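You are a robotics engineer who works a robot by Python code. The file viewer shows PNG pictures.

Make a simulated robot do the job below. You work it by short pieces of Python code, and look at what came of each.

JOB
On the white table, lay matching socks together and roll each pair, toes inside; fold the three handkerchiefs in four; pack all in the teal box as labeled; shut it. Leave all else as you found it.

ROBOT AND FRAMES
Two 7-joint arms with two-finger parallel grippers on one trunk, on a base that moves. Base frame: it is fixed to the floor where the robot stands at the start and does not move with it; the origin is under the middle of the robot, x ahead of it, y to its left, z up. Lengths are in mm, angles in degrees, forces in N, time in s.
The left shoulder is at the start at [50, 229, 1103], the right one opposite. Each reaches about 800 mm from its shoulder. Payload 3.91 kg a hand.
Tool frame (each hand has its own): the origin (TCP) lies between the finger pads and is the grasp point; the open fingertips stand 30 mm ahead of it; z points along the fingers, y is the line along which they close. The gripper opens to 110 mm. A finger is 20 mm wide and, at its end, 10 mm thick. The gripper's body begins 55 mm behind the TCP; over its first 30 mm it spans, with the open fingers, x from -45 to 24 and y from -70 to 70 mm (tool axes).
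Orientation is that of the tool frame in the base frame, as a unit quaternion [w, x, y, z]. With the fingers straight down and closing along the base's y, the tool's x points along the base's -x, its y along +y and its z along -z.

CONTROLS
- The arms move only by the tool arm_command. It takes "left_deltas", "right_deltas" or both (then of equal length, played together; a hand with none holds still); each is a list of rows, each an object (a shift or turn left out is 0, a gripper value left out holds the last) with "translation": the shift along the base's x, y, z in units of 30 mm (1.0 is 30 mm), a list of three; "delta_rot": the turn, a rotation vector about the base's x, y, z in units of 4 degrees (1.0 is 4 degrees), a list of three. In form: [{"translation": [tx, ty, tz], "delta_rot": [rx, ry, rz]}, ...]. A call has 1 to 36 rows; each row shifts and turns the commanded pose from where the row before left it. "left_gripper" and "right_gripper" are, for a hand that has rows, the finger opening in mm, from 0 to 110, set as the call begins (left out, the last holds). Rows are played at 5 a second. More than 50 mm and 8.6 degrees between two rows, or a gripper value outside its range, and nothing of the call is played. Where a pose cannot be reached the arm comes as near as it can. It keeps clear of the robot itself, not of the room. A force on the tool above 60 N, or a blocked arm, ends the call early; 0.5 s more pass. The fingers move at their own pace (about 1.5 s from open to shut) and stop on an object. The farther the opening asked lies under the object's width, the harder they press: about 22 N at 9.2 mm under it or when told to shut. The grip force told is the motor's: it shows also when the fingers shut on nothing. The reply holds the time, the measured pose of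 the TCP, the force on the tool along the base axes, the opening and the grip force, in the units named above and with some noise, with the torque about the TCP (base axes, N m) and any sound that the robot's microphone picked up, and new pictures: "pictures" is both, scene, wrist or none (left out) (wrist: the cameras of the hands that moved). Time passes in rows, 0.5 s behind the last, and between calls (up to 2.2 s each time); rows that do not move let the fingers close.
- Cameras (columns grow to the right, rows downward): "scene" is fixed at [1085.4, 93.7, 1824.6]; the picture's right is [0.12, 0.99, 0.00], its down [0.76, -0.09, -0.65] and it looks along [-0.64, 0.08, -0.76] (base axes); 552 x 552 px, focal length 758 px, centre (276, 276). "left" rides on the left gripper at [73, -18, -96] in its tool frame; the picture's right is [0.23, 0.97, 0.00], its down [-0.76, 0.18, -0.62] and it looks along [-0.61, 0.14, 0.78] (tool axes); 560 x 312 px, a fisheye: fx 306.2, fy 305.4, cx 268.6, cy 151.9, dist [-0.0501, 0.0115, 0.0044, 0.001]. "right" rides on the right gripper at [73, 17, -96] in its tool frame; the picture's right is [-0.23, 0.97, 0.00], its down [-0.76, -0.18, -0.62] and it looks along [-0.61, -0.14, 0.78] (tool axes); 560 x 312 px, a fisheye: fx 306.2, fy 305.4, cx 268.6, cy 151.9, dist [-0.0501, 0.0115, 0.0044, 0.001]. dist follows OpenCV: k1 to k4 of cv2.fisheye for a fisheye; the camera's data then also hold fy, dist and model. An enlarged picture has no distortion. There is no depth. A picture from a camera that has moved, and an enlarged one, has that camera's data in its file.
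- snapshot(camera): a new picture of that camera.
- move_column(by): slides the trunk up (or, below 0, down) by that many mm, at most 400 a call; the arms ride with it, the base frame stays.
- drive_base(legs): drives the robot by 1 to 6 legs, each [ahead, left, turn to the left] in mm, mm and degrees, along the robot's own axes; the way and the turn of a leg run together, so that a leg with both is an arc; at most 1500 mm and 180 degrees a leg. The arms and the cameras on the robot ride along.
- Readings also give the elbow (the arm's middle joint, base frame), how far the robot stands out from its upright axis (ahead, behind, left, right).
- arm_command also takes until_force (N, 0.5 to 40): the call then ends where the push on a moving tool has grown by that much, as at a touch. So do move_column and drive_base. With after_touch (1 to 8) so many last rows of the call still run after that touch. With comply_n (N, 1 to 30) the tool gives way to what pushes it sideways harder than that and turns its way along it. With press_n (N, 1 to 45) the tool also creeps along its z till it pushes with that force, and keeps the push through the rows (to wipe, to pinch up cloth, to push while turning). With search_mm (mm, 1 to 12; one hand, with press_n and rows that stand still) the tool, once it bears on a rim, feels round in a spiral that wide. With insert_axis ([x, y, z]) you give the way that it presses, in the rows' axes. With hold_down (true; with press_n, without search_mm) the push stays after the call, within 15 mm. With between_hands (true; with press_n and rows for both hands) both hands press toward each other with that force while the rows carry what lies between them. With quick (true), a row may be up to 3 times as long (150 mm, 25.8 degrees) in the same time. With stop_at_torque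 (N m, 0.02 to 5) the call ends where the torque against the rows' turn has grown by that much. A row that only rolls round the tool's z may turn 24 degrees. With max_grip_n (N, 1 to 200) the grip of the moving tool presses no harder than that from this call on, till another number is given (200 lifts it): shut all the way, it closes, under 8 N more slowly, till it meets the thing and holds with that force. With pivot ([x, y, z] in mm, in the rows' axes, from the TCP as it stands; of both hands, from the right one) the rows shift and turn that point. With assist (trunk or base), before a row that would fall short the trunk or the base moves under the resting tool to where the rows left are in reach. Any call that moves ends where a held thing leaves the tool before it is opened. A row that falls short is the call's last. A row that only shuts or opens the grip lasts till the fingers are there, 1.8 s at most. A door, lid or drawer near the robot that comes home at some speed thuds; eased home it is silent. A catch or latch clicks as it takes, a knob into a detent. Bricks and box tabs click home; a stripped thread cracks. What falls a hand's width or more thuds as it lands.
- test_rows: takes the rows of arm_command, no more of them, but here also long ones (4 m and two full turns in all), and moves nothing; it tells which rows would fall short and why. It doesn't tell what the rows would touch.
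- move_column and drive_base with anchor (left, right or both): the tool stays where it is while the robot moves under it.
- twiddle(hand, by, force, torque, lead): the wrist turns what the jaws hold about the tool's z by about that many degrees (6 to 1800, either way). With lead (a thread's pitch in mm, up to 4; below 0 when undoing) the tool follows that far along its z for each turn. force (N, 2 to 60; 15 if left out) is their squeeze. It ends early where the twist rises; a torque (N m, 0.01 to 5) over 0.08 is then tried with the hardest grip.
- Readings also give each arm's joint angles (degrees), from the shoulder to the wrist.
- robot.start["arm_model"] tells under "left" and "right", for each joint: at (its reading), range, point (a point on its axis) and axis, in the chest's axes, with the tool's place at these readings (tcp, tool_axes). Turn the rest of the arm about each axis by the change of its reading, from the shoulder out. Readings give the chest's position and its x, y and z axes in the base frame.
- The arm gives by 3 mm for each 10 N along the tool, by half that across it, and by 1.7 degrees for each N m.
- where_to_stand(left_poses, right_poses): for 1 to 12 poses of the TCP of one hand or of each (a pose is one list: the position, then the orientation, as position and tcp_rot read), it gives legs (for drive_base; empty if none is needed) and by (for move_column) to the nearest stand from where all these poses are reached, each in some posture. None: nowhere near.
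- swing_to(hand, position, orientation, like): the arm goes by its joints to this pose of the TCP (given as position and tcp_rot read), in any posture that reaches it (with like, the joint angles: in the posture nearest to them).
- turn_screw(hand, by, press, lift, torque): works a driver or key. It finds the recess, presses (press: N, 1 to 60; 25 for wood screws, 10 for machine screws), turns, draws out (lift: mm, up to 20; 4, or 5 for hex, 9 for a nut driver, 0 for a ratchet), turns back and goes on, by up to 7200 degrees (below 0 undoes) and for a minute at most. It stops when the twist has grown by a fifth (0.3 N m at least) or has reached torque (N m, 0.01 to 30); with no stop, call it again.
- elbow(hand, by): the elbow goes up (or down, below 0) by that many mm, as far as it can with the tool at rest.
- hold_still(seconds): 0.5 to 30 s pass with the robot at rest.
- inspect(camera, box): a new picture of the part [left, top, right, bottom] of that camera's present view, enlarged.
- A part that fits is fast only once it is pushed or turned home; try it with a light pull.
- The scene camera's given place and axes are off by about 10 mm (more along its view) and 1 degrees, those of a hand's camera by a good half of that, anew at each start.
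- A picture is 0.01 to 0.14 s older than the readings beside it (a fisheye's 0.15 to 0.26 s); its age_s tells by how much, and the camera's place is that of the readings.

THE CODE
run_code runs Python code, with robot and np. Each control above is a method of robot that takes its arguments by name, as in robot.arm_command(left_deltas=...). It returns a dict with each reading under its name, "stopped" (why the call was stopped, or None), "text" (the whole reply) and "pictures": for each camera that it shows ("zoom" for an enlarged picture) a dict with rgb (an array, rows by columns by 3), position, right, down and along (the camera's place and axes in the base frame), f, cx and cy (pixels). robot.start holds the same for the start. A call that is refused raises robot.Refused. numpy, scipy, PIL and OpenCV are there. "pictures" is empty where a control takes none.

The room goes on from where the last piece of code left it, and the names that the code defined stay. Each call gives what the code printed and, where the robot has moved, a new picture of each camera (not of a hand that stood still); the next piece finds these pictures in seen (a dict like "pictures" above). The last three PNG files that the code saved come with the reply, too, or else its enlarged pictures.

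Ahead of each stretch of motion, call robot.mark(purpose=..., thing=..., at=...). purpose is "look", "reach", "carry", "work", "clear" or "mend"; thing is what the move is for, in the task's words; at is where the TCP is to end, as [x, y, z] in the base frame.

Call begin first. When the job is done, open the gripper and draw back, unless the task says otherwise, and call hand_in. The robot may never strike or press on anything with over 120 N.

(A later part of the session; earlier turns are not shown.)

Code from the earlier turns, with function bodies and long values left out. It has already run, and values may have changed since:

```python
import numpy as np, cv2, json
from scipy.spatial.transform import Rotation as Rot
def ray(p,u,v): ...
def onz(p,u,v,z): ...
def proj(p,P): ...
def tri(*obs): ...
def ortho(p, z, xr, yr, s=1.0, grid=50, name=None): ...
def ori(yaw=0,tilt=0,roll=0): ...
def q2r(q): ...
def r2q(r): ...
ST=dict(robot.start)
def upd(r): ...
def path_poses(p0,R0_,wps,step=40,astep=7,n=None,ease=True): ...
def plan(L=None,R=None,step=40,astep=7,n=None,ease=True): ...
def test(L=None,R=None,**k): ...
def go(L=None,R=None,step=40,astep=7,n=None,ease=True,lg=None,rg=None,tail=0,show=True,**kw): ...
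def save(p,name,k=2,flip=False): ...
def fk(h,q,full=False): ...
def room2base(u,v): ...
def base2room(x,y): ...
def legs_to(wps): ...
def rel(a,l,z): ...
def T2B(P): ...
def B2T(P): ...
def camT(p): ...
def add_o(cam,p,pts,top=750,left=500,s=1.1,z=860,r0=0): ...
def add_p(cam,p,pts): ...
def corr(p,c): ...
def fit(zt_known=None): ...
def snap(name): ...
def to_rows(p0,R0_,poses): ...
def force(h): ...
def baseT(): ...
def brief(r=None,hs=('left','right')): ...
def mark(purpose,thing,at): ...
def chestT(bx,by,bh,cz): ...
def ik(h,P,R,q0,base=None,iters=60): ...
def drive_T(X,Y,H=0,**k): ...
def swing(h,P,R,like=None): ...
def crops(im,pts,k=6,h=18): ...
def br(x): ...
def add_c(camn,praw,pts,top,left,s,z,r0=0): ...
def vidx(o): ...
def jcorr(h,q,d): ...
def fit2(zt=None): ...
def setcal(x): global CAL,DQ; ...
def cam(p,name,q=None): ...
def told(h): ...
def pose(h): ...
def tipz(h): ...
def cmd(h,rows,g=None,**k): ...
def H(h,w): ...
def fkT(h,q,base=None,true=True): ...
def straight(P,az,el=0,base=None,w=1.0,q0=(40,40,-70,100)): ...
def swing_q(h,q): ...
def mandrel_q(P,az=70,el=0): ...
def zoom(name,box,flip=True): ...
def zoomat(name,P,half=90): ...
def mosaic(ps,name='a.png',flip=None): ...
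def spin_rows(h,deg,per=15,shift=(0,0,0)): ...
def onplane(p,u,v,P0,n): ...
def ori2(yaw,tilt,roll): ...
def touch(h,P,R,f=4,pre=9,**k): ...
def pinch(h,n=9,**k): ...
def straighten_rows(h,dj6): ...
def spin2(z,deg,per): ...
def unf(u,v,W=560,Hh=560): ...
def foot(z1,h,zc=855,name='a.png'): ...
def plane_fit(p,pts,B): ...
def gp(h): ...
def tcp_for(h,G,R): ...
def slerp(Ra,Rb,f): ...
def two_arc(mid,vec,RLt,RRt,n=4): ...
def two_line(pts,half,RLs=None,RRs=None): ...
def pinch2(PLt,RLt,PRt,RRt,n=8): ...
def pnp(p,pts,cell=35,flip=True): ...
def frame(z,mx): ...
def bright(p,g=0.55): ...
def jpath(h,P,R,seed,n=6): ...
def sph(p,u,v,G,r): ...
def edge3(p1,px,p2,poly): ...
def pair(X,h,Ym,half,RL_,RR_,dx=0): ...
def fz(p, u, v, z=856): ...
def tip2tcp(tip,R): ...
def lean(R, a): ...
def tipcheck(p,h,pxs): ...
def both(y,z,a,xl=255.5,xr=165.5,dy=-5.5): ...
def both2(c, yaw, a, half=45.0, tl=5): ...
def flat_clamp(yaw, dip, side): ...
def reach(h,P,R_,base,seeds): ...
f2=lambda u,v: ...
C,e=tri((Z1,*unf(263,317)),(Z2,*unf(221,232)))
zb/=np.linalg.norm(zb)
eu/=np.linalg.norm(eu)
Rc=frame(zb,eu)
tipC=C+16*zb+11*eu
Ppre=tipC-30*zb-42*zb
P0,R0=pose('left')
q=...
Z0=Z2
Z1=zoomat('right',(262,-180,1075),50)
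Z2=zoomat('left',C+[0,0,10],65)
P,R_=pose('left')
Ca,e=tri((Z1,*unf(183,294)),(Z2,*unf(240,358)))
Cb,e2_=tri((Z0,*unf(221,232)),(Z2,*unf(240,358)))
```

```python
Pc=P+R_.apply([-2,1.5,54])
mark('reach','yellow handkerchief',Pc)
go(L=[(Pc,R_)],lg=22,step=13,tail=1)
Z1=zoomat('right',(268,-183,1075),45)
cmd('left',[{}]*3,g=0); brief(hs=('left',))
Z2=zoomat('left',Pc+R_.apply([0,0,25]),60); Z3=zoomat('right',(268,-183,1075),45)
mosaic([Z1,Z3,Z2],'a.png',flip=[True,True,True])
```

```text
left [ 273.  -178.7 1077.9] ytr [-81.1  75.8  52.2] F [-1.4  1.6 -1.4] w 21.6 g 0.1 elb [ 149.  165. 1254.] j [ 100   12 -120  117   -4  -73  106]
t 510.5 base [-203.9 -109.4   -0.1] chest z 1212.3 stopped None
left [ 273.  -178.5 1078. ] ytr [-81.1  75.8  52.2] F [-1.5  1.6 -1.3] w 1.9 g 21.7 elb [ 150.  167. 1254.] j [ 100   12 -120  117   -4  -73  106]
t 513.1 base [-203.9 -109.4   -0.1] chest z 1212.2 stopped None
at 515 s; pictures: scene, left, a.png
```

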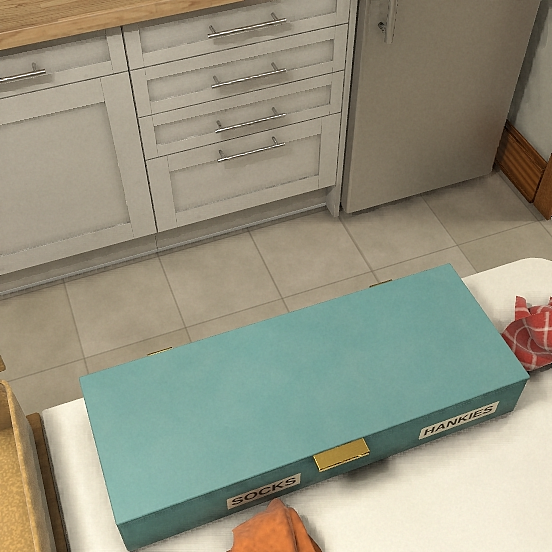

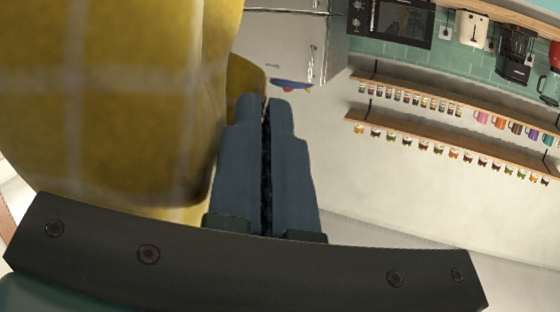

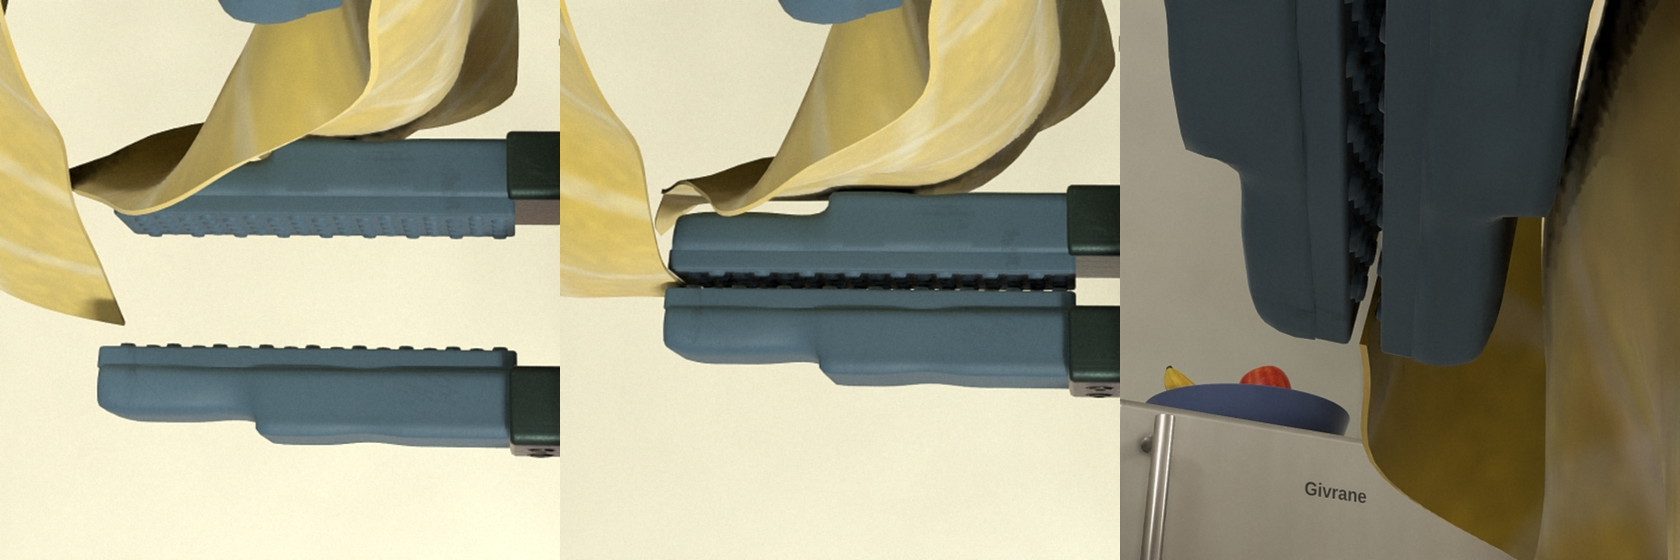

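```python
P,R_=pose('left')
tip=P+R_.apply([0,4,30+14]); R2=Rot.from_rotvec(np.radians(-9)*(-R_.apply([1,0,0])))*R_
print(R2.apply([0,0,1]))
Pc=tip-R2.apply([0,0,30])
mark('mend','yellow handkerchief',Pc)
cmd('left',[{}]*2,g=16)
go(L=[(Pc,R2)],step=6,astep=4,tail=1)
Z1=zoomat('right',(282,-183,1075),45); Z2=zoomat('left',Pc+R2.apply([0,0,25]),60)
mosaic([Z1,Z2],'a.png',flip=[True,True])
```

```text
[ 0.8 -0.6 -0.2]
left [ 289.5 -177.4 1078.1] ytr [-80.9  75.8  43.1] F [-1.5  1.2 -1.2] w 15.8 g 0.1 elb [ 143.  195. 1259.] j [ 101   17 -121  115   -9  -57  108]
t 516.8 base [-203.9 -109.4   -0.1] chest z 1212.2 stopped None
at 518 s; pictures: scene, left, a.png
```

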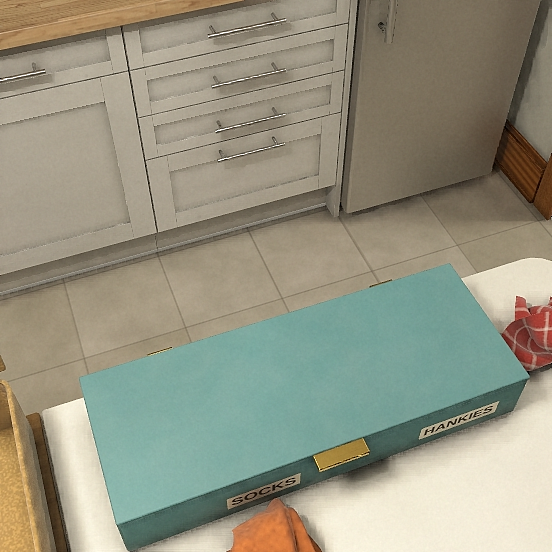

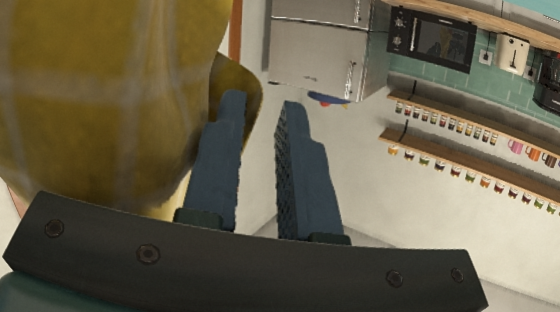

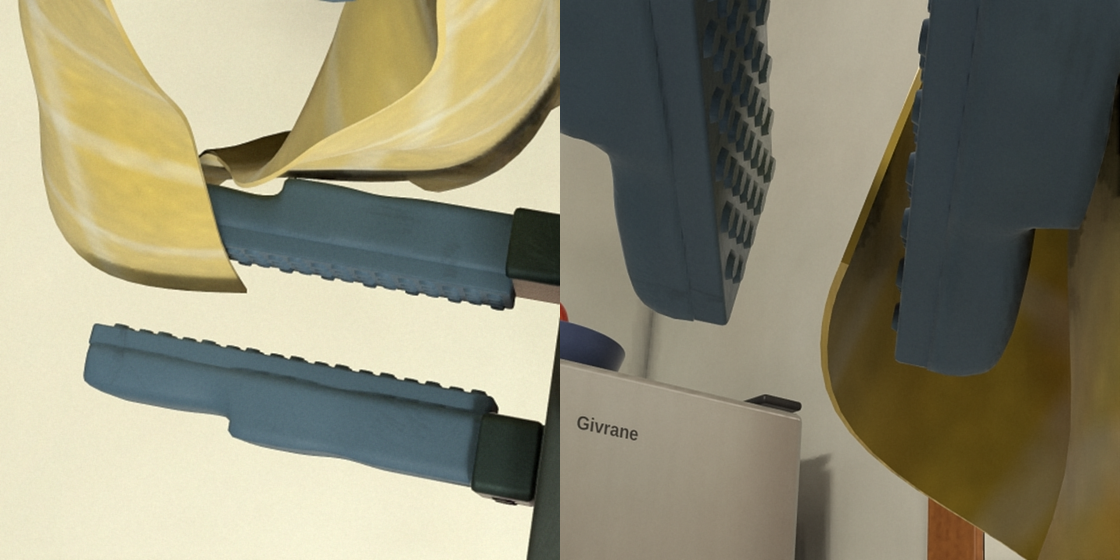

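```python
P,R_=pose('left')
Ca,e=tri((Z1,*unf(246,292)),(Z2,*unf(285,263))); t=R_.inv().apply(Ca-P); print(np.round(t,1),e)
dx=float(np.clip(t[0]-12,-6,6)); dz=float(np.clip(t[2]-12,-9,0))
Pc=P+R_.apply([dx,0,dz]); print(dx,dz)
mark('reach','yellow handkerchief',Pc)
go(L=[(Pc,R_)],step=6,show=False)
cmd('left',[{}]*3,g=0); brief(hs=('left',))
Z1=zoomat('right',(282,-183,1075),45); Z2=zoomat('left',Pc+R_.apply([0,0,25]),60)
mosaic([Z1,Z2],'a.png',flip=[True,True])
```

```text
[10.7 -3.3  7.5] [0.1, 0.1]
-1.2709881832564331 -4.542651128408247
left [ 286.4 -175.8 1079.8] ytr [-80.9  75.8  43.1] F [-1.2  1.1 -1.4] w 1.9 g 22.3 elb [ 142.  195. 1263.] j [ 102   17 -121  116   -8  -57  108]
t 519.7 base [-203.9 -109.4   -0.1] chest z 1211.4 stopped None
at 521 s; pictures: scene, left, a.png
```

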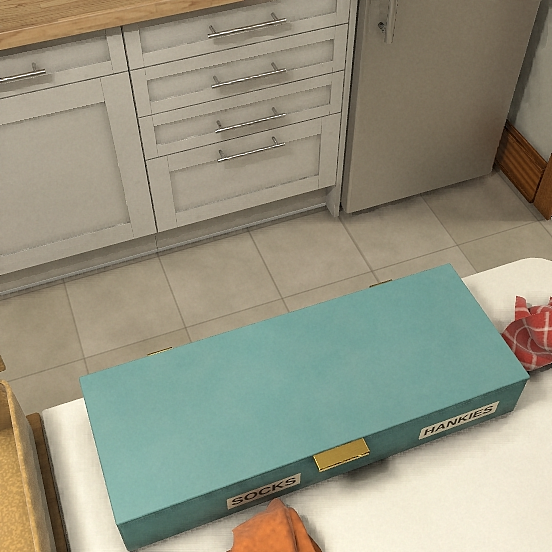

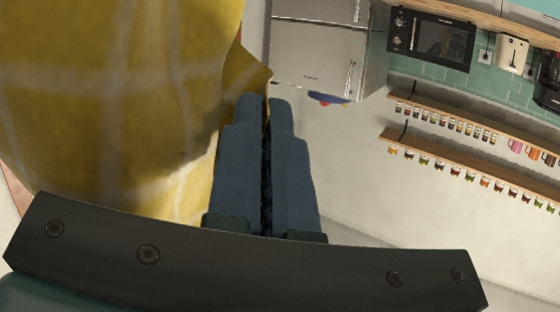

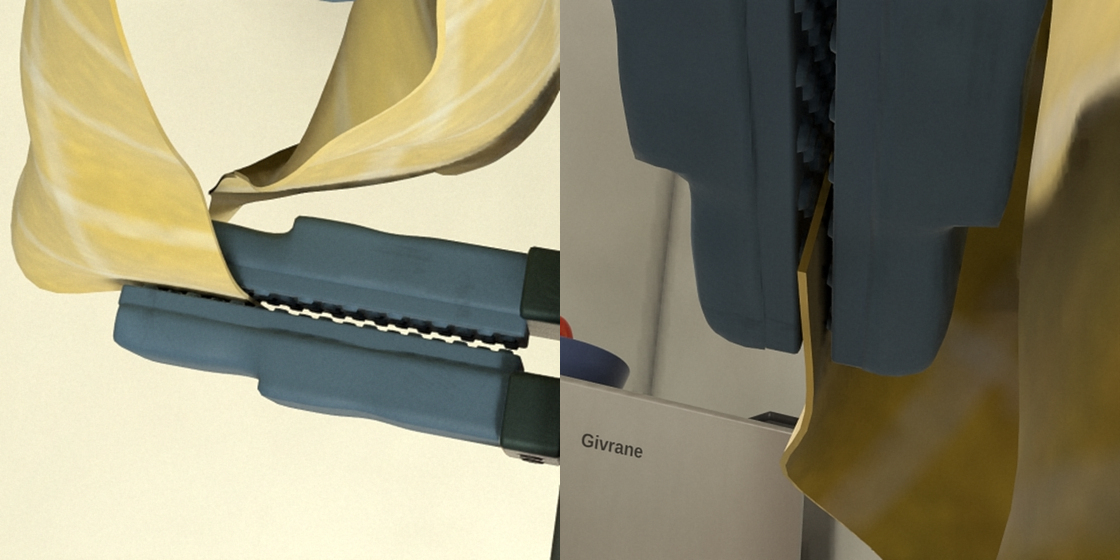

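```python
gl,gr=gp('left'),gp('right'); print(gl,gr,np.linalg.norm(gl-gr))
Rl0=pose('left')[1]
GL=[(300,-165,1082),(285,-150,1095),(262,-140,1122),(238,-150,1160),(222,-185,1185)]
GR=[(255,-228,1262),(252,-255,1256),(245,-295,1238),(232,-345,1208),(222,-390,1185)]
RRs_=[ori(-60,-15),ori(-10,-8),ori(40,0),ori(75,0),ori(90,0)]
RLs_=[slerp(Rl0,ori(-90,0),f) for f in (0.08,0.25,0.5,0.8,1)]
L=[(tcp_for('left',np.array(g,float),r),r) for g,r in zip(GL,RLs_)]; R=[(tcp_for('right',np.array(g,float),r),r) for g,r in zip(GR,RRs_)]
print([round(np.linalg.norm(np.array(a)-b)) for a,b in zip(GL,GR)])
for h,Wp in (('left',L),('right',R)):
    q=np.array(ST[h+'_joint angles'],float)
    for a,Ra in Wp:
        q,e,el=ik(h,a,Ra,q); print(h,np.round(q),round(e,2),np.round(el))
print(test(L=L,R=R)['text'])
```

```text
[ 303.7 -188.9 1075.9] [ 253.9 -213.  1261.5] 193.67701127383097
[196, 195, 194, 201, 205]
left [ 109.   22. -124.  120.   -1.  -49.  105.] 0.06 [ 128.  222. 1295.]
left [ 125.   21. -130.  121.   19.  -32.   95.] 0.0 [  94.  218. 1371.]
left [ 152.    3. -147.  114.   -1.    6.  133.] 1.95 [   6.  122. 1478.]
left [ 156.   -8. -146.   94.   -1.   47.  131.] 0.0 [ -15.   65. 1484.]
left [ 152.  -20. -145.   72.   -2.   74.  130.] 0.03 [  -4.    4. 1458.]
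right [ 128.   29. -103.   74.  135. -100.  109.] 0.01 [  69. -470. 1382.]
right [ 126.   27. -100.   74.  126. -110.   61.] 0.02 [  78. -463. 1377.]
right [ 122.   38.  -92.   88.  115. -108.   14.] 0.0 [  64. -512. 1347.]
right [ 118.   48.  -89.   96.  111. -109.  -23.] 0.05 [  43. -554. 1315.]
right [ 115.   56.  -88.  100.  108. -109.  -43.] 0.08 [  18. -584. 1293.]
34 rows: every row is in reach
every row is in reach
at 521 s; pictures: scene
```

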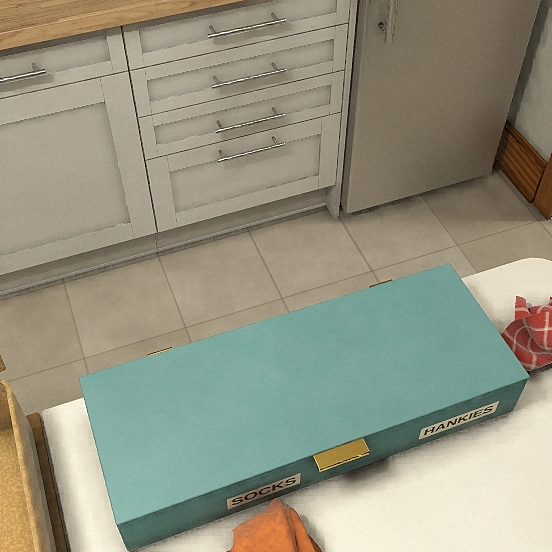

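```python
mark('work','yellow handkerchief',R[-1][0])
go(L=L,R=R,step=25,astep=7,tail=4)
W1=snap('right'); W2=snap('left')
save(W1,'r.png',k=2,flip=True); save(W2,'l.png',k=2,flip=True)
```

```text
left [ 218.7 -190.5 1207.8] ytr [-90.7   1.8  -1.2] F [0.1 0.7 0.1] w 1.9 g 22.1 elb [  43.   50. 1441.] j [ 142  -10 -127   71  -24   78  143]
right [ 222.4 -391.  1205.7] ytr [89.4  2.5 -1.8] F [ 0.1 -0.2  0.4] w 1.9 g 21.7 elb [   8. -589. 1290.] j [ 116   58  -89  101  109 -107  -43]
t 529.3 base [-203.9 -109.4   -0.1] chest z 1211.3 stopped None
at 530 s; pictures: scene, right, left, r.png, l.png
```

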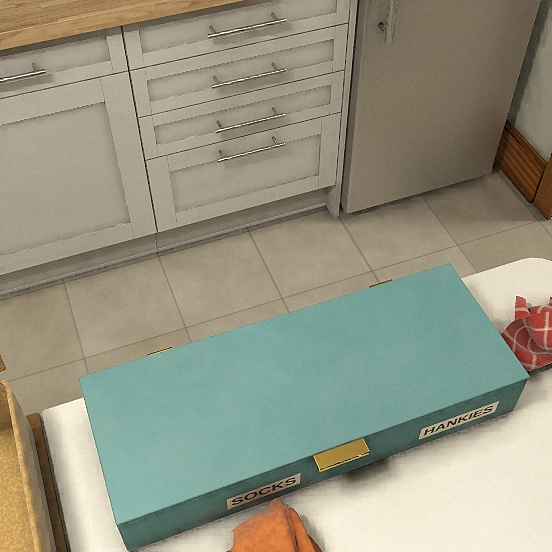

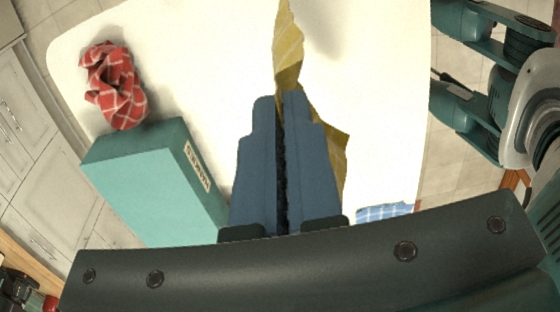

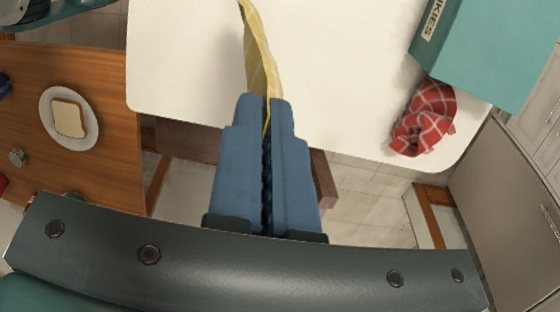

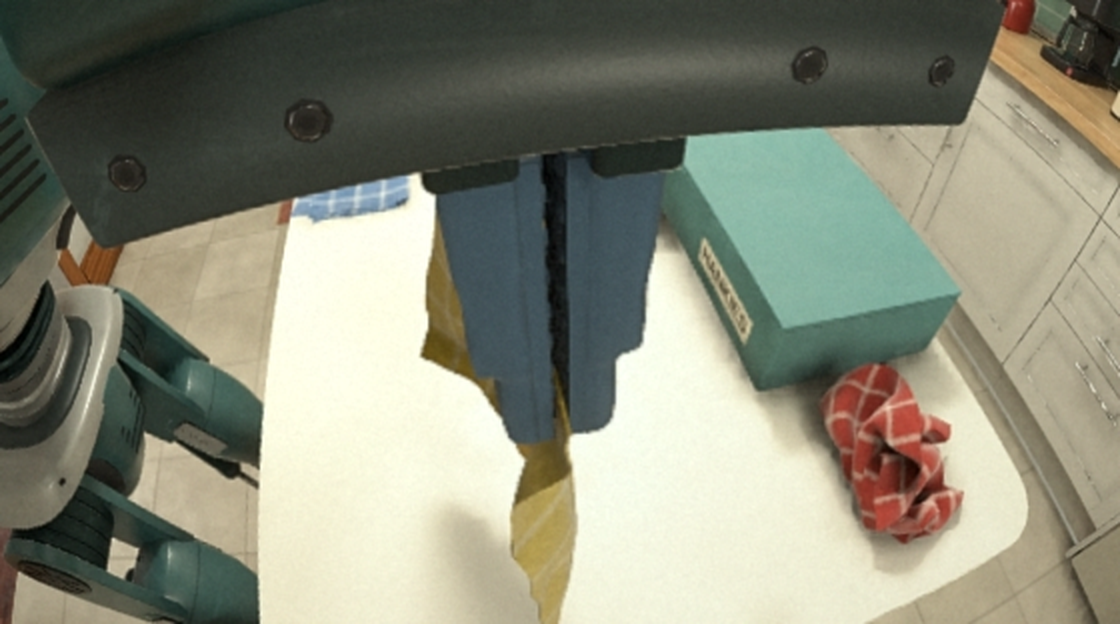

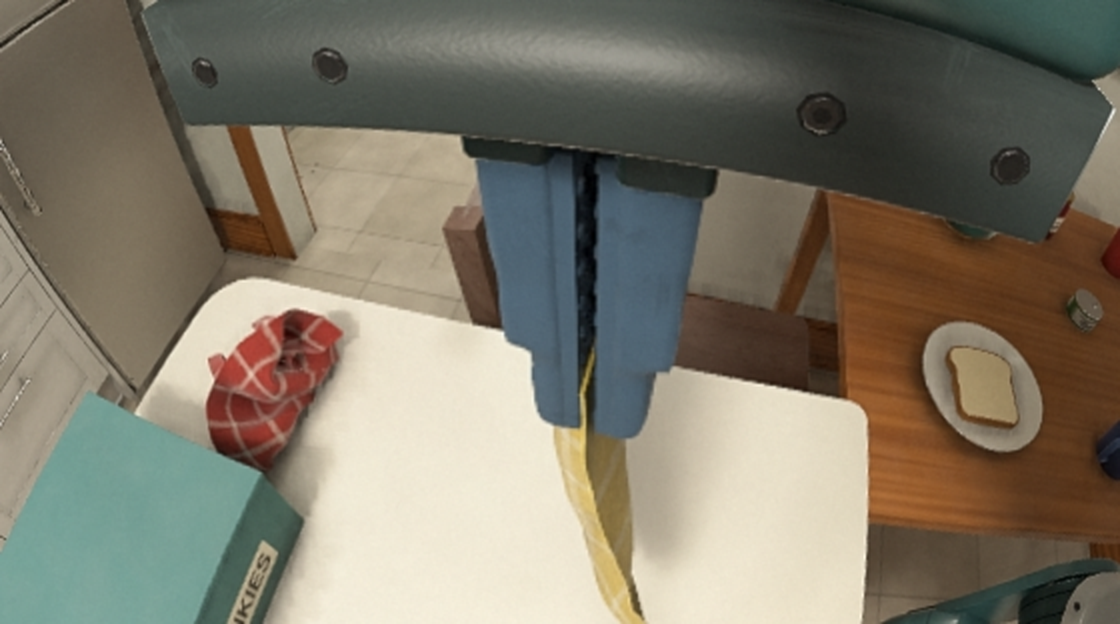

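```python
for px in [(373,303),(472,323),(680,367),(840,397)]: print('edge L',np.round(fz(W2,*px,855)))
for px in [(865,622),(990,560)]: print('edge R',np.round(fz(W1,*px,855)))
PR_,RR1=pose('right')
mark('work','yellow handkerchief',PR_+[0,-40,0])
go(R=[(PR_+[-2,-52,0],ori(90,0))],step=3,ease=False,until_force=1.8)
print(gp('left')-gp('right'))
W1=snap('right'); W2=snap('left')
save(W1,'r.png',k=2,flip=True); save(W2,'l.png',k=2,flip=True)
```

```text
edge L [ 488. -453.  855.]
edge L [ 379. -453.  855.]
edge L [ 180. -448.  855.]
edge L [  23. -447.  855.]
edge R [ 455. -444.  855.]
edge R [ 602. -448.  855.]
right [ 220.9 -427.6 1205.4] ytr [90.1  0.8 -0.6] F [-0.2  1.5  0.3] w 1.9 g 21.9 elb [  -3. -598. 1283.] j [ 115   61  -89   99  107 -111  -49]
t 533.4 base [-203.9 -109.4   -0.1] chest z 1211.3 stopped stopped in row 15 (right hand): the force on the tool changed by as much as was asked; the commanded pose now lies on the row's line, as far along as the tool got
[ -2.6 235.3   2.6]
at 534 s; pictures: scene, right, r.png, l.png
```

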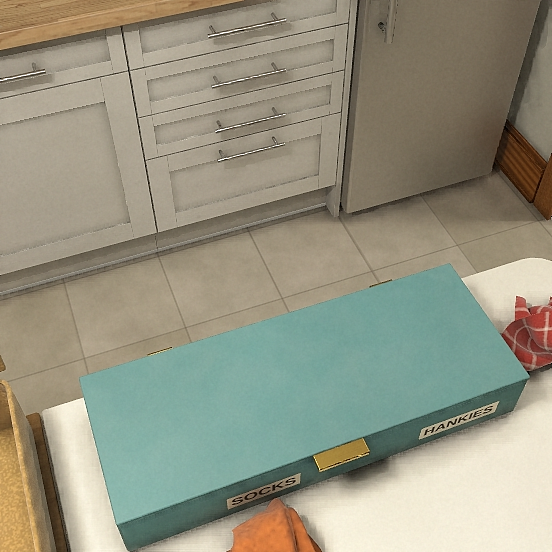

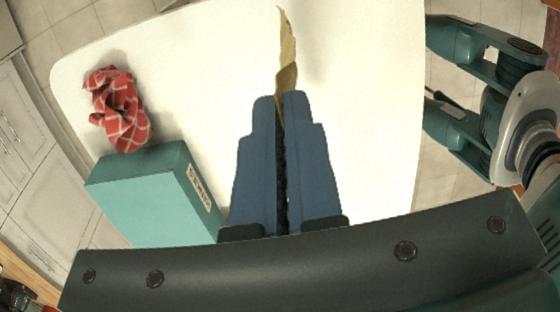

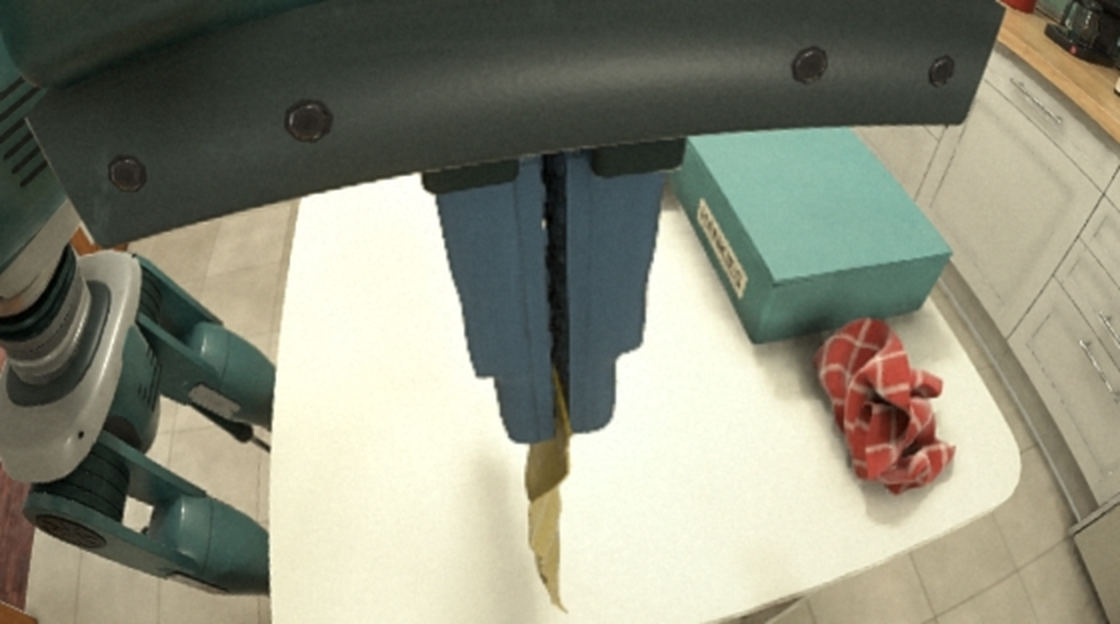

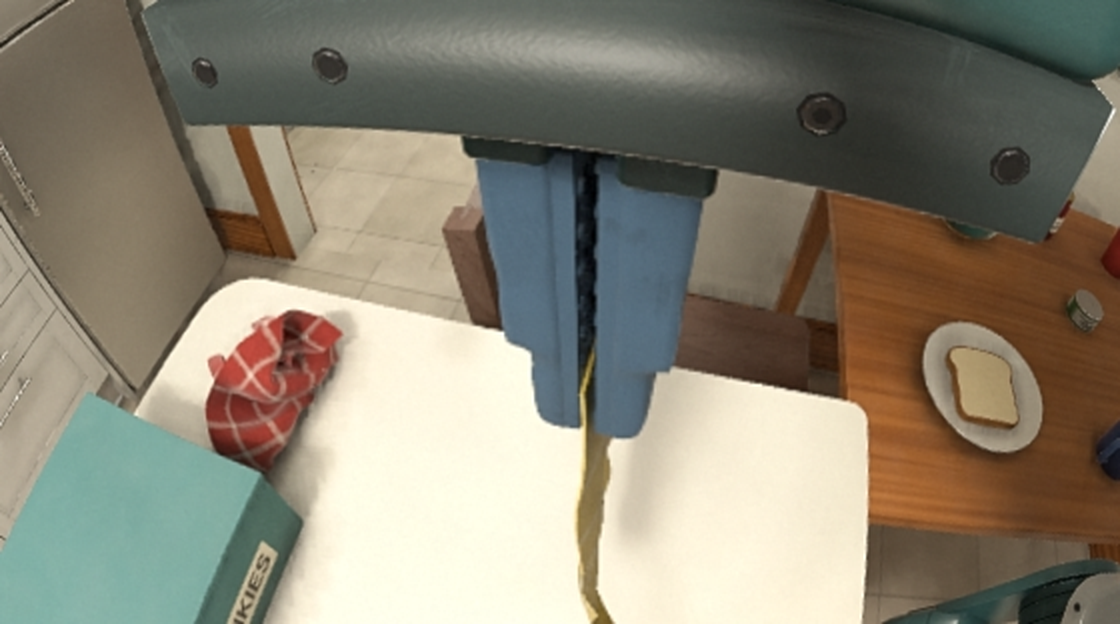

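```python
def pair(X,h,Ym,half,RL_,RR_,dx=0,dz=0):
    return (tcp_for('left',np.array([X+dx,Ym+half,855+h-dz]),RL_),RL_),(tcp_for('right',np.array([X-dx,Ym-half,855+h+dz]),RR_),RR_)
RLs,RRs=ori(-90,0),ori(90,0)
pts=[(150,298,-322),(80,270,-333),(105,252,-333),(150,234,-333),(215,191,-333),(280,145,-333),(325,112,-333)]
W=[pair(X,h,Ym,116,RLs,RRs,dz=2.5) for X,h,Ym in pts]
L=[w[0] for w in W]; R=[w[1] for w in W]
t=test(L=L,R=R)['text']; print(t)
for h,Wp in (('left',L),('right',R)):
    q=np.array(ST[h+'_joint angles'],float)
    for a,Ra in Wp:
        q,e,el=ik(h,a,Ra,q); print(h,np.round(q),round(e,2),np.round(el))
```

```text
14 rows: every row is in reach
every row is in reach
left [ 148.  -11. -124.   87.  -22.   67.  153.] 0.33 [  14.   43. 1462.]
left [ 154.  -13. -119.   99.  -19.   59.  160.] 0.25 [ -15.   31. 1475.]
left [ 150.  -14. -123.   96.  -21.   57.  159.] 0.01 [   3.   25. 1463.]
left [ 143.  -16. -127.   90.  -24.   58.  155.] 0.04 [  31.   20. 1440.]
left [ 131.  -18. -133.   78.  -29.   59.  150.] 0.25 [  74.   11. 1393.]
left [ 117.  -20. -137.   60.  -33.   64.  144.] 0.01 [ 109.    0. 1327.]
left [ 104.  -22. -137.   41.  -39.   70.  138.] 0.03 [ 123.  -12. 1264.]
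right [ 115.   73.  -87.  116.  109. -110.  -43.] 0.04 [ -55. -629. 1259.]
right [ 115.   86.  -86.  131.  111. -110.  -41.] 0.14 [-118. -647. 1230.]
right [ 112.   84.  -89.  128.  107. -106.  -43.] 0.01 [-105. -645. 1232.]
right [ 108.   78.  -91.  121.  102. -102.  -46.] 0.06 [ -74. -638. 1237.]
right [101.  69. -94. 109.  96. -95. -51.] 0.31 [ -30. -622. 1235.]
right [ 95.  60. -97.  93.  93. -88. -57.] 0.27 [  18. -596. 1226.]
right [ 92.  52. -98.  80.  92. -84. -62.] 0.09 [  52. -571. 1214.]
at 534 s; pictures: scene
```

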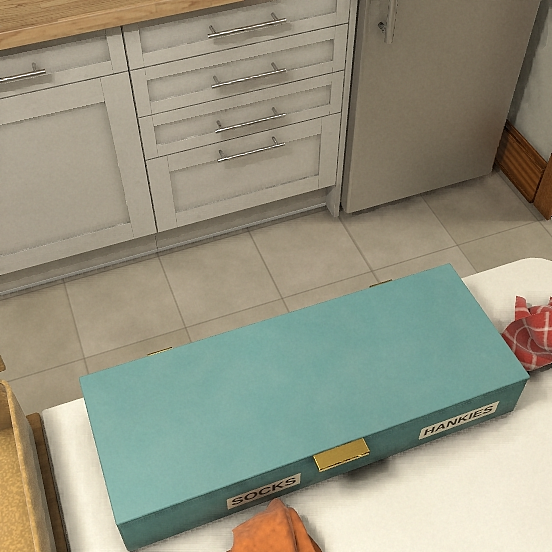

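```python
mark('work','yellow handkerchief',R[-1][0])
go(L=L[:2],R=R[:2],step=25,tail=1)
go(L=L[2:],R=R[2:],step=16,tail=2)
W1=snap('right'); W2=snap('left')
save(W1,'r.png',k=2,flip=True); save(W2,'l.png',k=2,flip=True)
```

```text
left [  77.5 -218.3 1145.6] ytr [-90.3   0.1  -0. ] F [0.1 0.8 0.2] w 1.9 g 21.9 elb [ -16.   30. 1474.] j [ 154  -14 -119   98  -20   59  161]
right [  80.2 -448.3 1148.8] ytr [90.  -0.5  0.1] F [ 0.1 -0.3  0. ] w 1.9 g 22.0 elb [-117. -645. 1230.] j [ 113   86  -85  131  111 -111  -41]
t 535.7 base [-203.9 -109.4   -0.1] chest z 1211.3 stopped None
left [ 328.  -213.   981.8] ytr [-89.3  -0.1  -0. ] F [ 0.2 -3.8  0.5] w 1.9 g 22.3 elb [ 132.    4. 1236.] j [  97  -19 -120   39  -61   76  142]
right [ 326.2 -449.3  990.6] ytr [89.9 -0.  -0.1] F [0.1 4.1 0.1] w 1.9 g 22.0 elb [  53. -568. 1217.] j [  92   51 -100   80   93  -84  -63]
t 541.1 base [-203.9 -109.4   -0.1] chest z 1211.4 stopped None
at 541 s; pictures: scene, right, left, r.png, l.png
```

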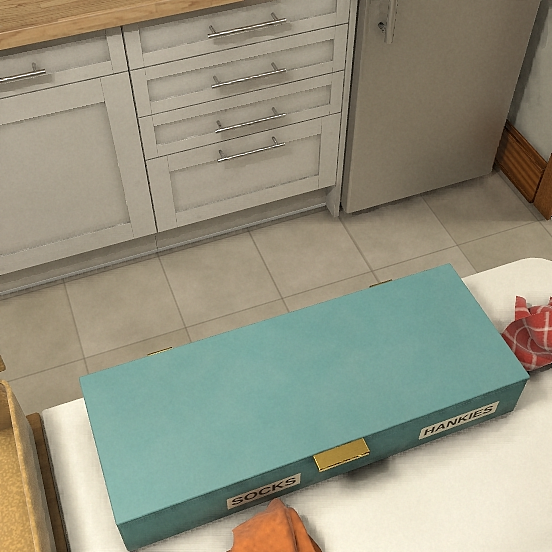

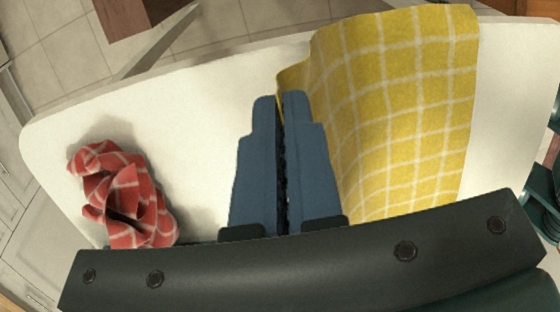

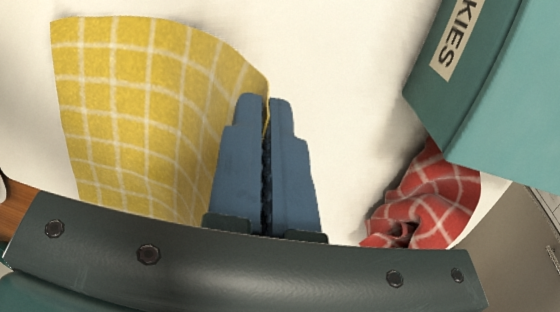

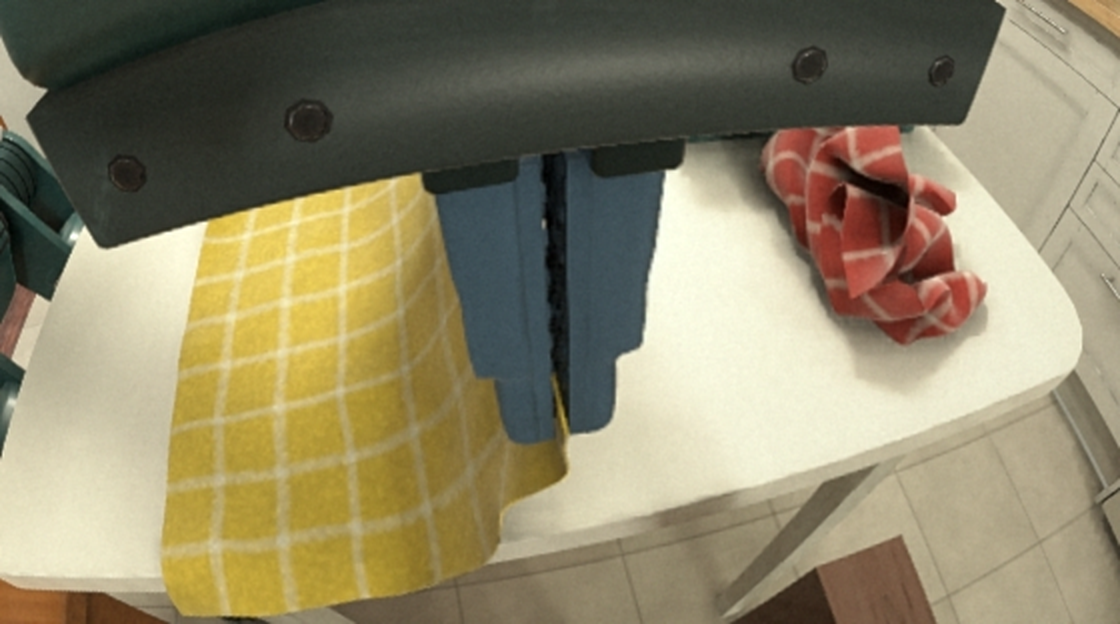

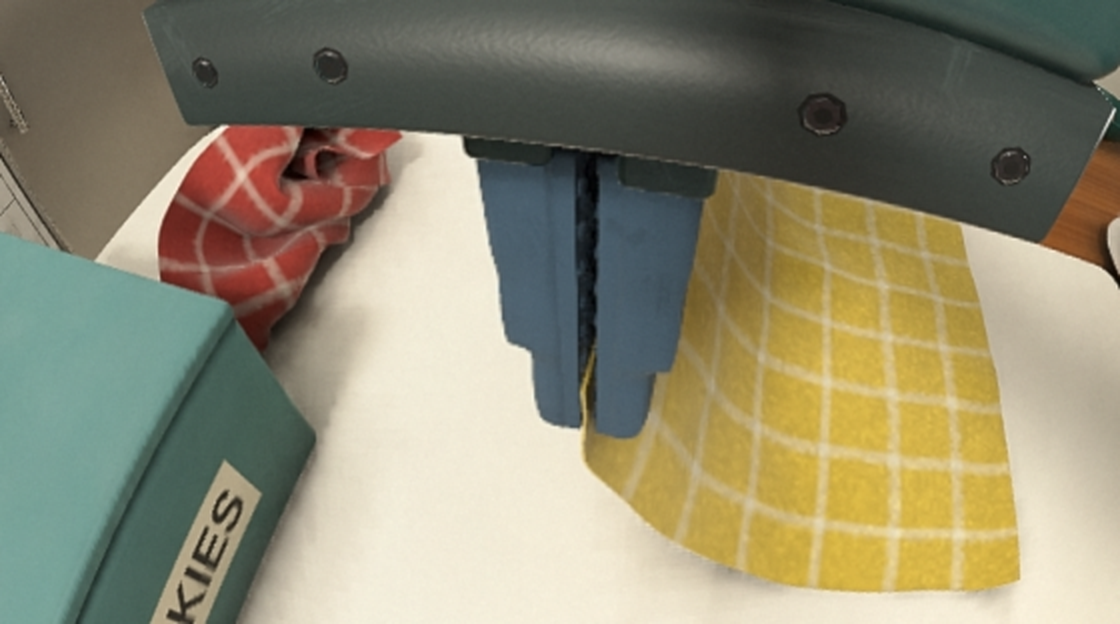

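```python
for px in [(184,615),(163,578),(163,520),(180,360),(207,222),(300,612),(400,597),(100,577),(600,527),(800,477)]: print('R',px,np.round(fz(W1,*px,855),1))
for px in [(1019,578),(1008,460),(990,340),(961,226),(820,589),(900,590)]: print('L',px,np.round(fz(W2,*px,856),1))
print(gp('left'),gp('right'))
Z1=zoomat('right',(326,-452,962),45); Z2=zoomat('left',(328,-210,958),45)
mosaic([Z1,Z2],'a.png',flip=[True,True])
```

```text
R (184, 615) [ 155.7 -461.4  855. ]
R (163, 578) [ 143.3 -443.6  855. ]
R (163, 520) [ 141.7 -414.5  855. ]
R (180, 360) [ 139.4 -320.1  855. ]
R (207, 222) [ 133.7 -203.4  855. ]
R (300, 612) [ 214.8 -462.2  855. ]
R (400, 597) [ 258.4 -460.   855. ]
R (100, 577) [ 101.5 -442.5  855. ]
R (600, 527) [ 341.6 -445.6  855. ]
R (800, 477) [ 430.4 -447.4  855. ]
L (1019, 578) [ 137.1 -217.   856. ]
L (1008, 460) [ 139.1 -276.5  856. ]
L (990, 340) [ 138.7 -350.   856. ]
L (961, 226) [ 139.4 -443.3  856. ]
L (820, 589) [ 236.7 -205.5  856. ]
L (900, 590) [ 201.2 -208.4  856. ]
[ 328.  -212.9  959.8] [ 326.2 -449.3  968.6]
at 541 s; pictures: a.png
```

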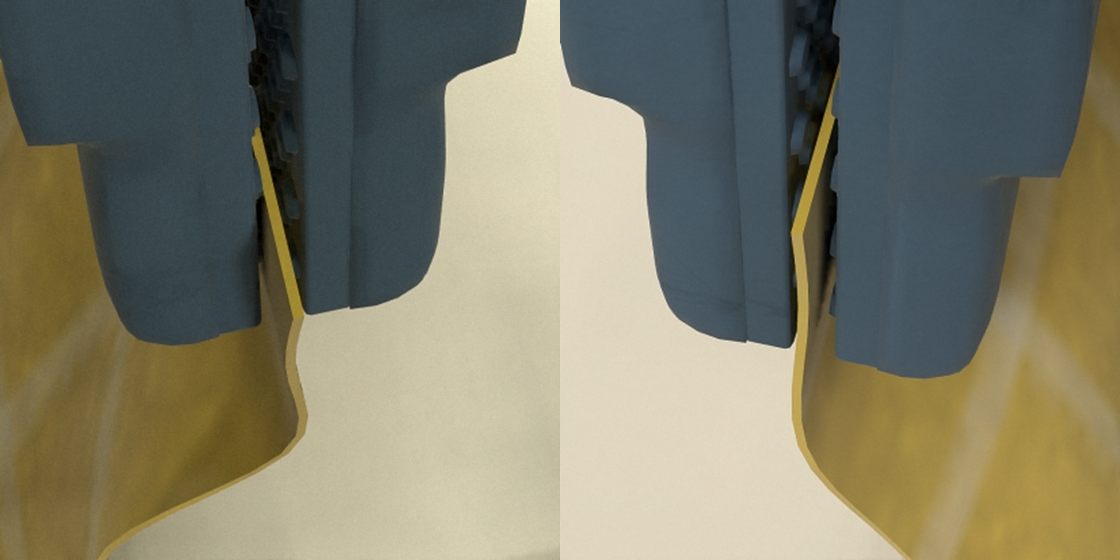

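```python
pts=[(285,113,-334,115.5,0),(245,101,-336,115.5,.3),(207,69,-338,115.5,.65),(178,36,-339,115.5,1)]
W=[pair(X,h,Ym,hf,ori2(-90,0,28*f),ori2(90,0,-28*f),dx=1*f,dz=2.5*(1-f)) for X,h,Ym,hf,f in pts]
L=[w[0] for w in W]; R=[w[1] for w in W]
print(R[-1][1].apply([0,0,1]),L[-1][1].apply([0,0,1]))
t=test(L=L,R=R)['text']; print(t)
if 'every row' in t:
    mark('work','yellow handkerchief',R[-1][0])
    go(L=L,R=R,step=14,tail=2)
    W1=snap('right'); W2=snap('left')
    save(W1,'r.png',k=2,flip=True); save(W2,'l.png',k=2,flip=True)
```

```text
[ 0.5 -0.  -0.9] [ 0.5  0.  -0.9]
7 rows: every row is in reach
every row is in reach
left [ 169.1 -221.8  908.2] ytr [-89.5  -1.2  27.7] F [-0.3  0.4 -0.4] w 1.9 g 21.8 elb [  70.   63. 1006.] j [  47   -7  -79   95 -162  106  173]
right [ 166.1 -455.7  912.1] ytr [ 90.2  -0.4 -27.5] F [0.6 1.1 0. ] w 1.9 g 21.9 elb [-122. -645. 1198.] j [  79   87 -109  131   44  -53  -30]
t 545.8 base [-203.9 -109.4   -0.1] chest z 1211.3 stopped None
at 546 s; pictures: scene, right, left, r.png, l.png
```

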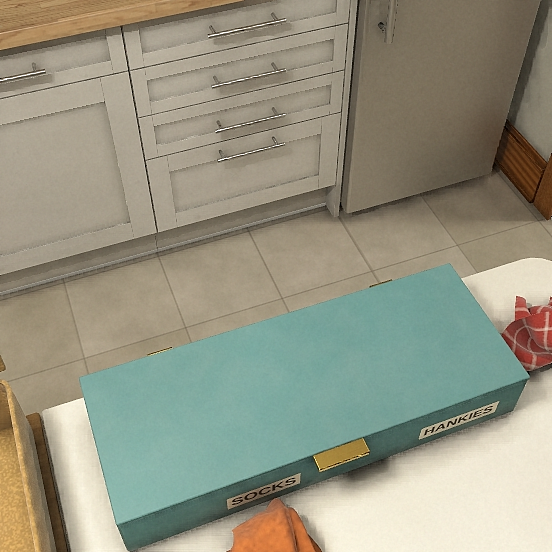

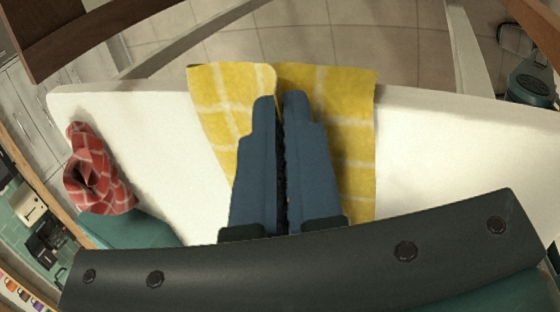

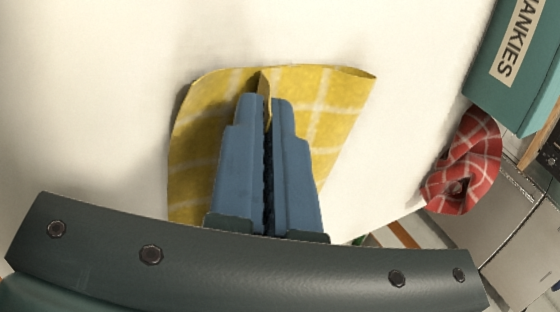

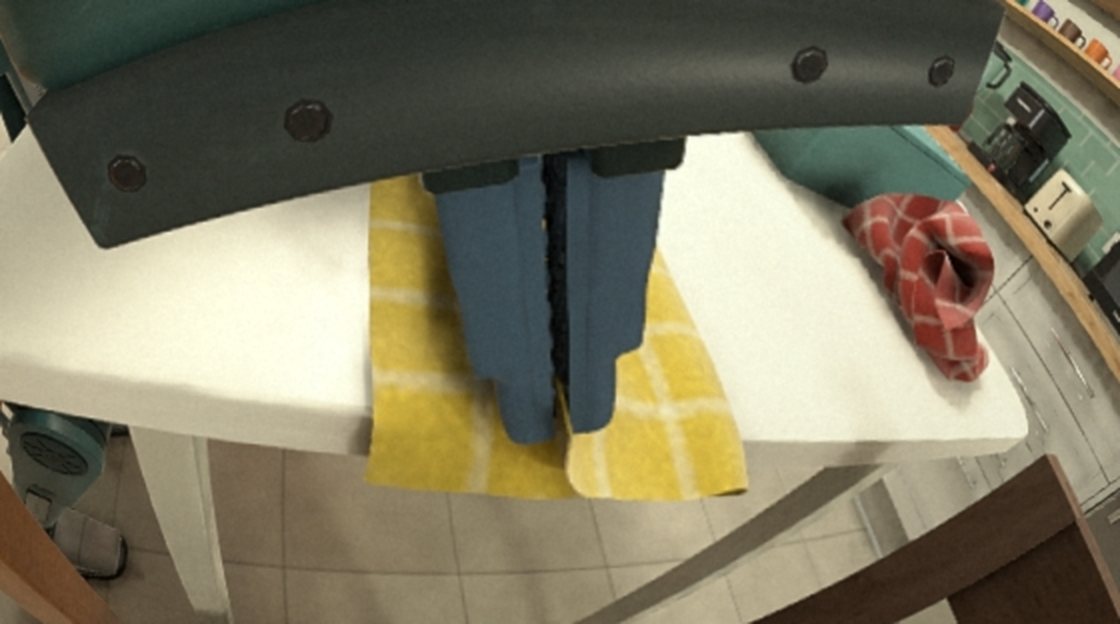

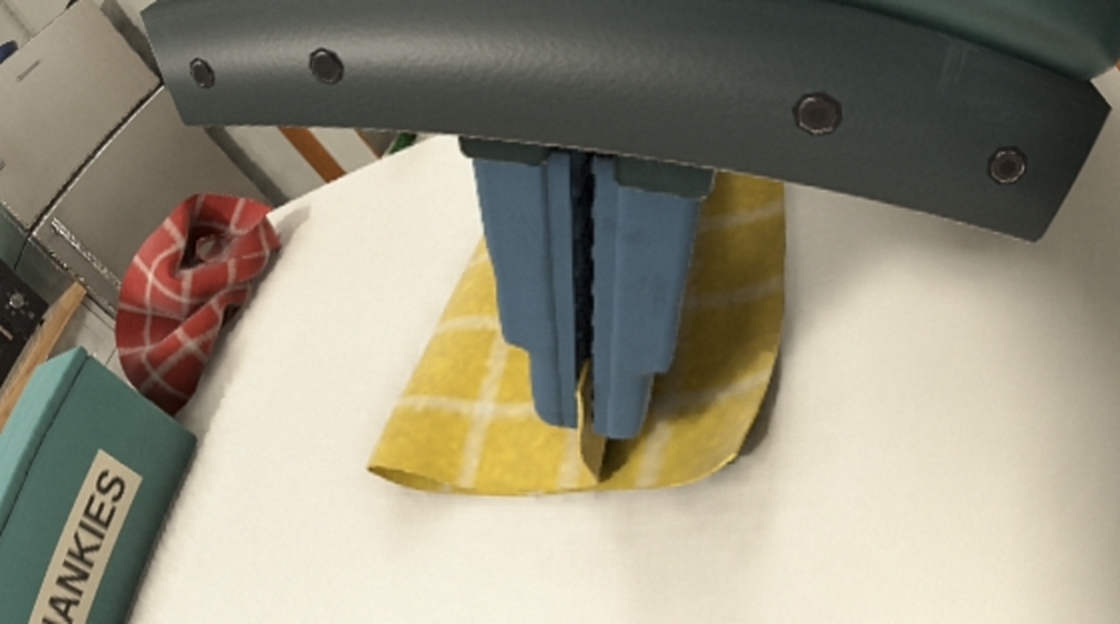

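```python
for px,z in [((367,484),846),((372,415),855),((369,250),856),((746,490),850),((738,420),858),((690,320),858),((250,405),855),((850,441),855)]: print('R',px,np.round(fz(W1,*px,z),1))
for px,z in [((735,460),864),((783,310),857),((783,190),856),((369,467),858),((440,310),858),((560,493),857),((450,493),857)]: print('L',px,np.round(fz(W2,*px,z),1))
print(gp('left'),gp('right'))
Z1=zoomat('right',(200,-465,865),100); Z2=zoomat('left',(185,-208,870),100)
mosaic([Z1,Z2],'a.png',flip=[True,True])
```

```text
R (367, 484) [ 141.6 -458.3  846. ]
R (372, 415) [ 142.1 -442.1  855. ]
R (369, 250) [ 141.7 -380.   856. ]
R (746, 490) [ 273.5 -462.3  850. ]
R (738, 420) [ 274.4 -436.8  858. ]
R (690, 320) [ 271.  -388.5  858. ]
R (250, 405) [ 108.7 -443.4  855. ]
R (850, 441) [ 348.7 -444.5  855. ]
L (735, 460) [ 152.2 -214.3  864. ]
L (783, 310) [ 144.5 -264.3  857. ]
L (783, 190) [ 145.  -319.7  856. ]
L (369, 467) [ 286.8 -213.8  858. ]
L (440, 310) [ 285.5 -287.9  858. ]
L (560, 493) [ 203.  -208.8  857. ]
L (450, 493) [ 243.4 -206.8  857. ]
[ 179.4 -221.3  888.7] [ 176.3 -455.8  892.6]
at 546 s; pictures: a.png
```

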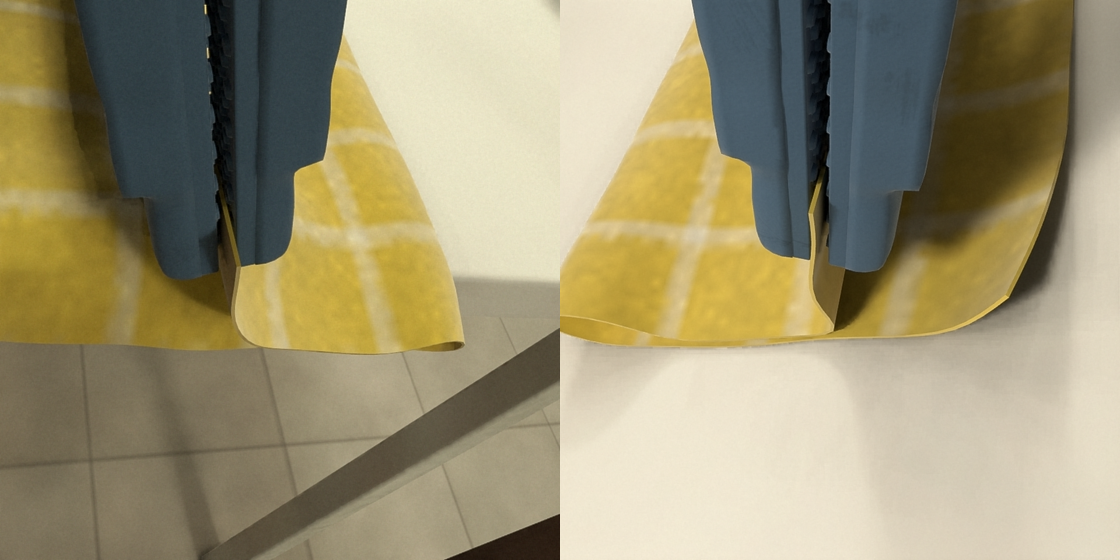

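```python
RL1,RR1=ori2(-90,0,20),pose('right')[1]
gl=np.array([166,-221.5,855+19.]); gr=np.array([159,-454,855+18.])
PL_,PR_=tcp_for('left',gl,RL1),tcp_for('right',gr,RR1)
print(test(L=[(PL_,RL1),(PL_+[-16,0,14],RL1),(PL_+[0,10,85],ori(-90,0))],R=[(PR_,RR1),(PR_+[-14,0,12],RR1),(PR_+[0,-30,60],RR1)])['text'])
mark('work','yellow handkerchief',PR_)
go(L=[(PL_,RL1)],R=[(PR_,RR1)],step=8,astep=4,tail=1)
mark('clear','yellow handkerchief',PR_+[0,-30,60])
upd(robot.arm_command(left_deltas=[{}]*2,right_deltas=[{}]*2,left_gripper=24,right_gripper=24))
go(L=[(PL_+[-18,0,14],RL1),(PL_+[0,10,85],ori(-88,0))],R=[(PR_+[-14,0,12],RR1),(PR_+[0,-35,55],RR1)],step=16,astep=5,tail=1)
W1=snap('right'); W2=snap('left')
save(W1,'r.png',k=2,flip=True); save(W2,'l.png',k=2,flip=True)
```

```text
6 rows: every row is in reach
every row is in reach
left [ 158.8 -221.7  895. ] ytr [-90.1  -0.1  20. ] F [-0.4  0.9 -0.1] w 1.9 g 21.6 elb [ 65.  64. 998.] j [  45   -7  -76   94 -157  106  171]
right [ 149.1 -454.   891.7] ytr [ 90.2  -0.4 -27.7] F [ 0.7 -0.2  0. ] w 1.9 g 21.7 elb [-125. -645. 1196.] j [  76   87 -111  132   37  -51  -25]
t 547.4 base [-203.9 -109.4   -0.1] chest z 1211.3 stopped None
left [ 156.3 -214.7  965.4] ytr [-88.5   0.8   4.1] F [0.  1.  0.2] w 23.7 g 0.1 elb [  93.   56. 1036.] j [  53   -9  -66   93 -134  115  172]
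right [ 147.1 -486.8  943.9] ytr [ 90.2  -0.2 -27.6] F [ 0.5 -0.4  0.3] w 23.7 g 0.1 elb [-175. -648. 1210.] j [  80   97 -104  133   53  -53  -42]
t 550.2 base [-203.9 -109.4   -0.1] chest z 1211.2 stopped None
at 550 s; pictures: scene, right, left, r.png, l.png
```

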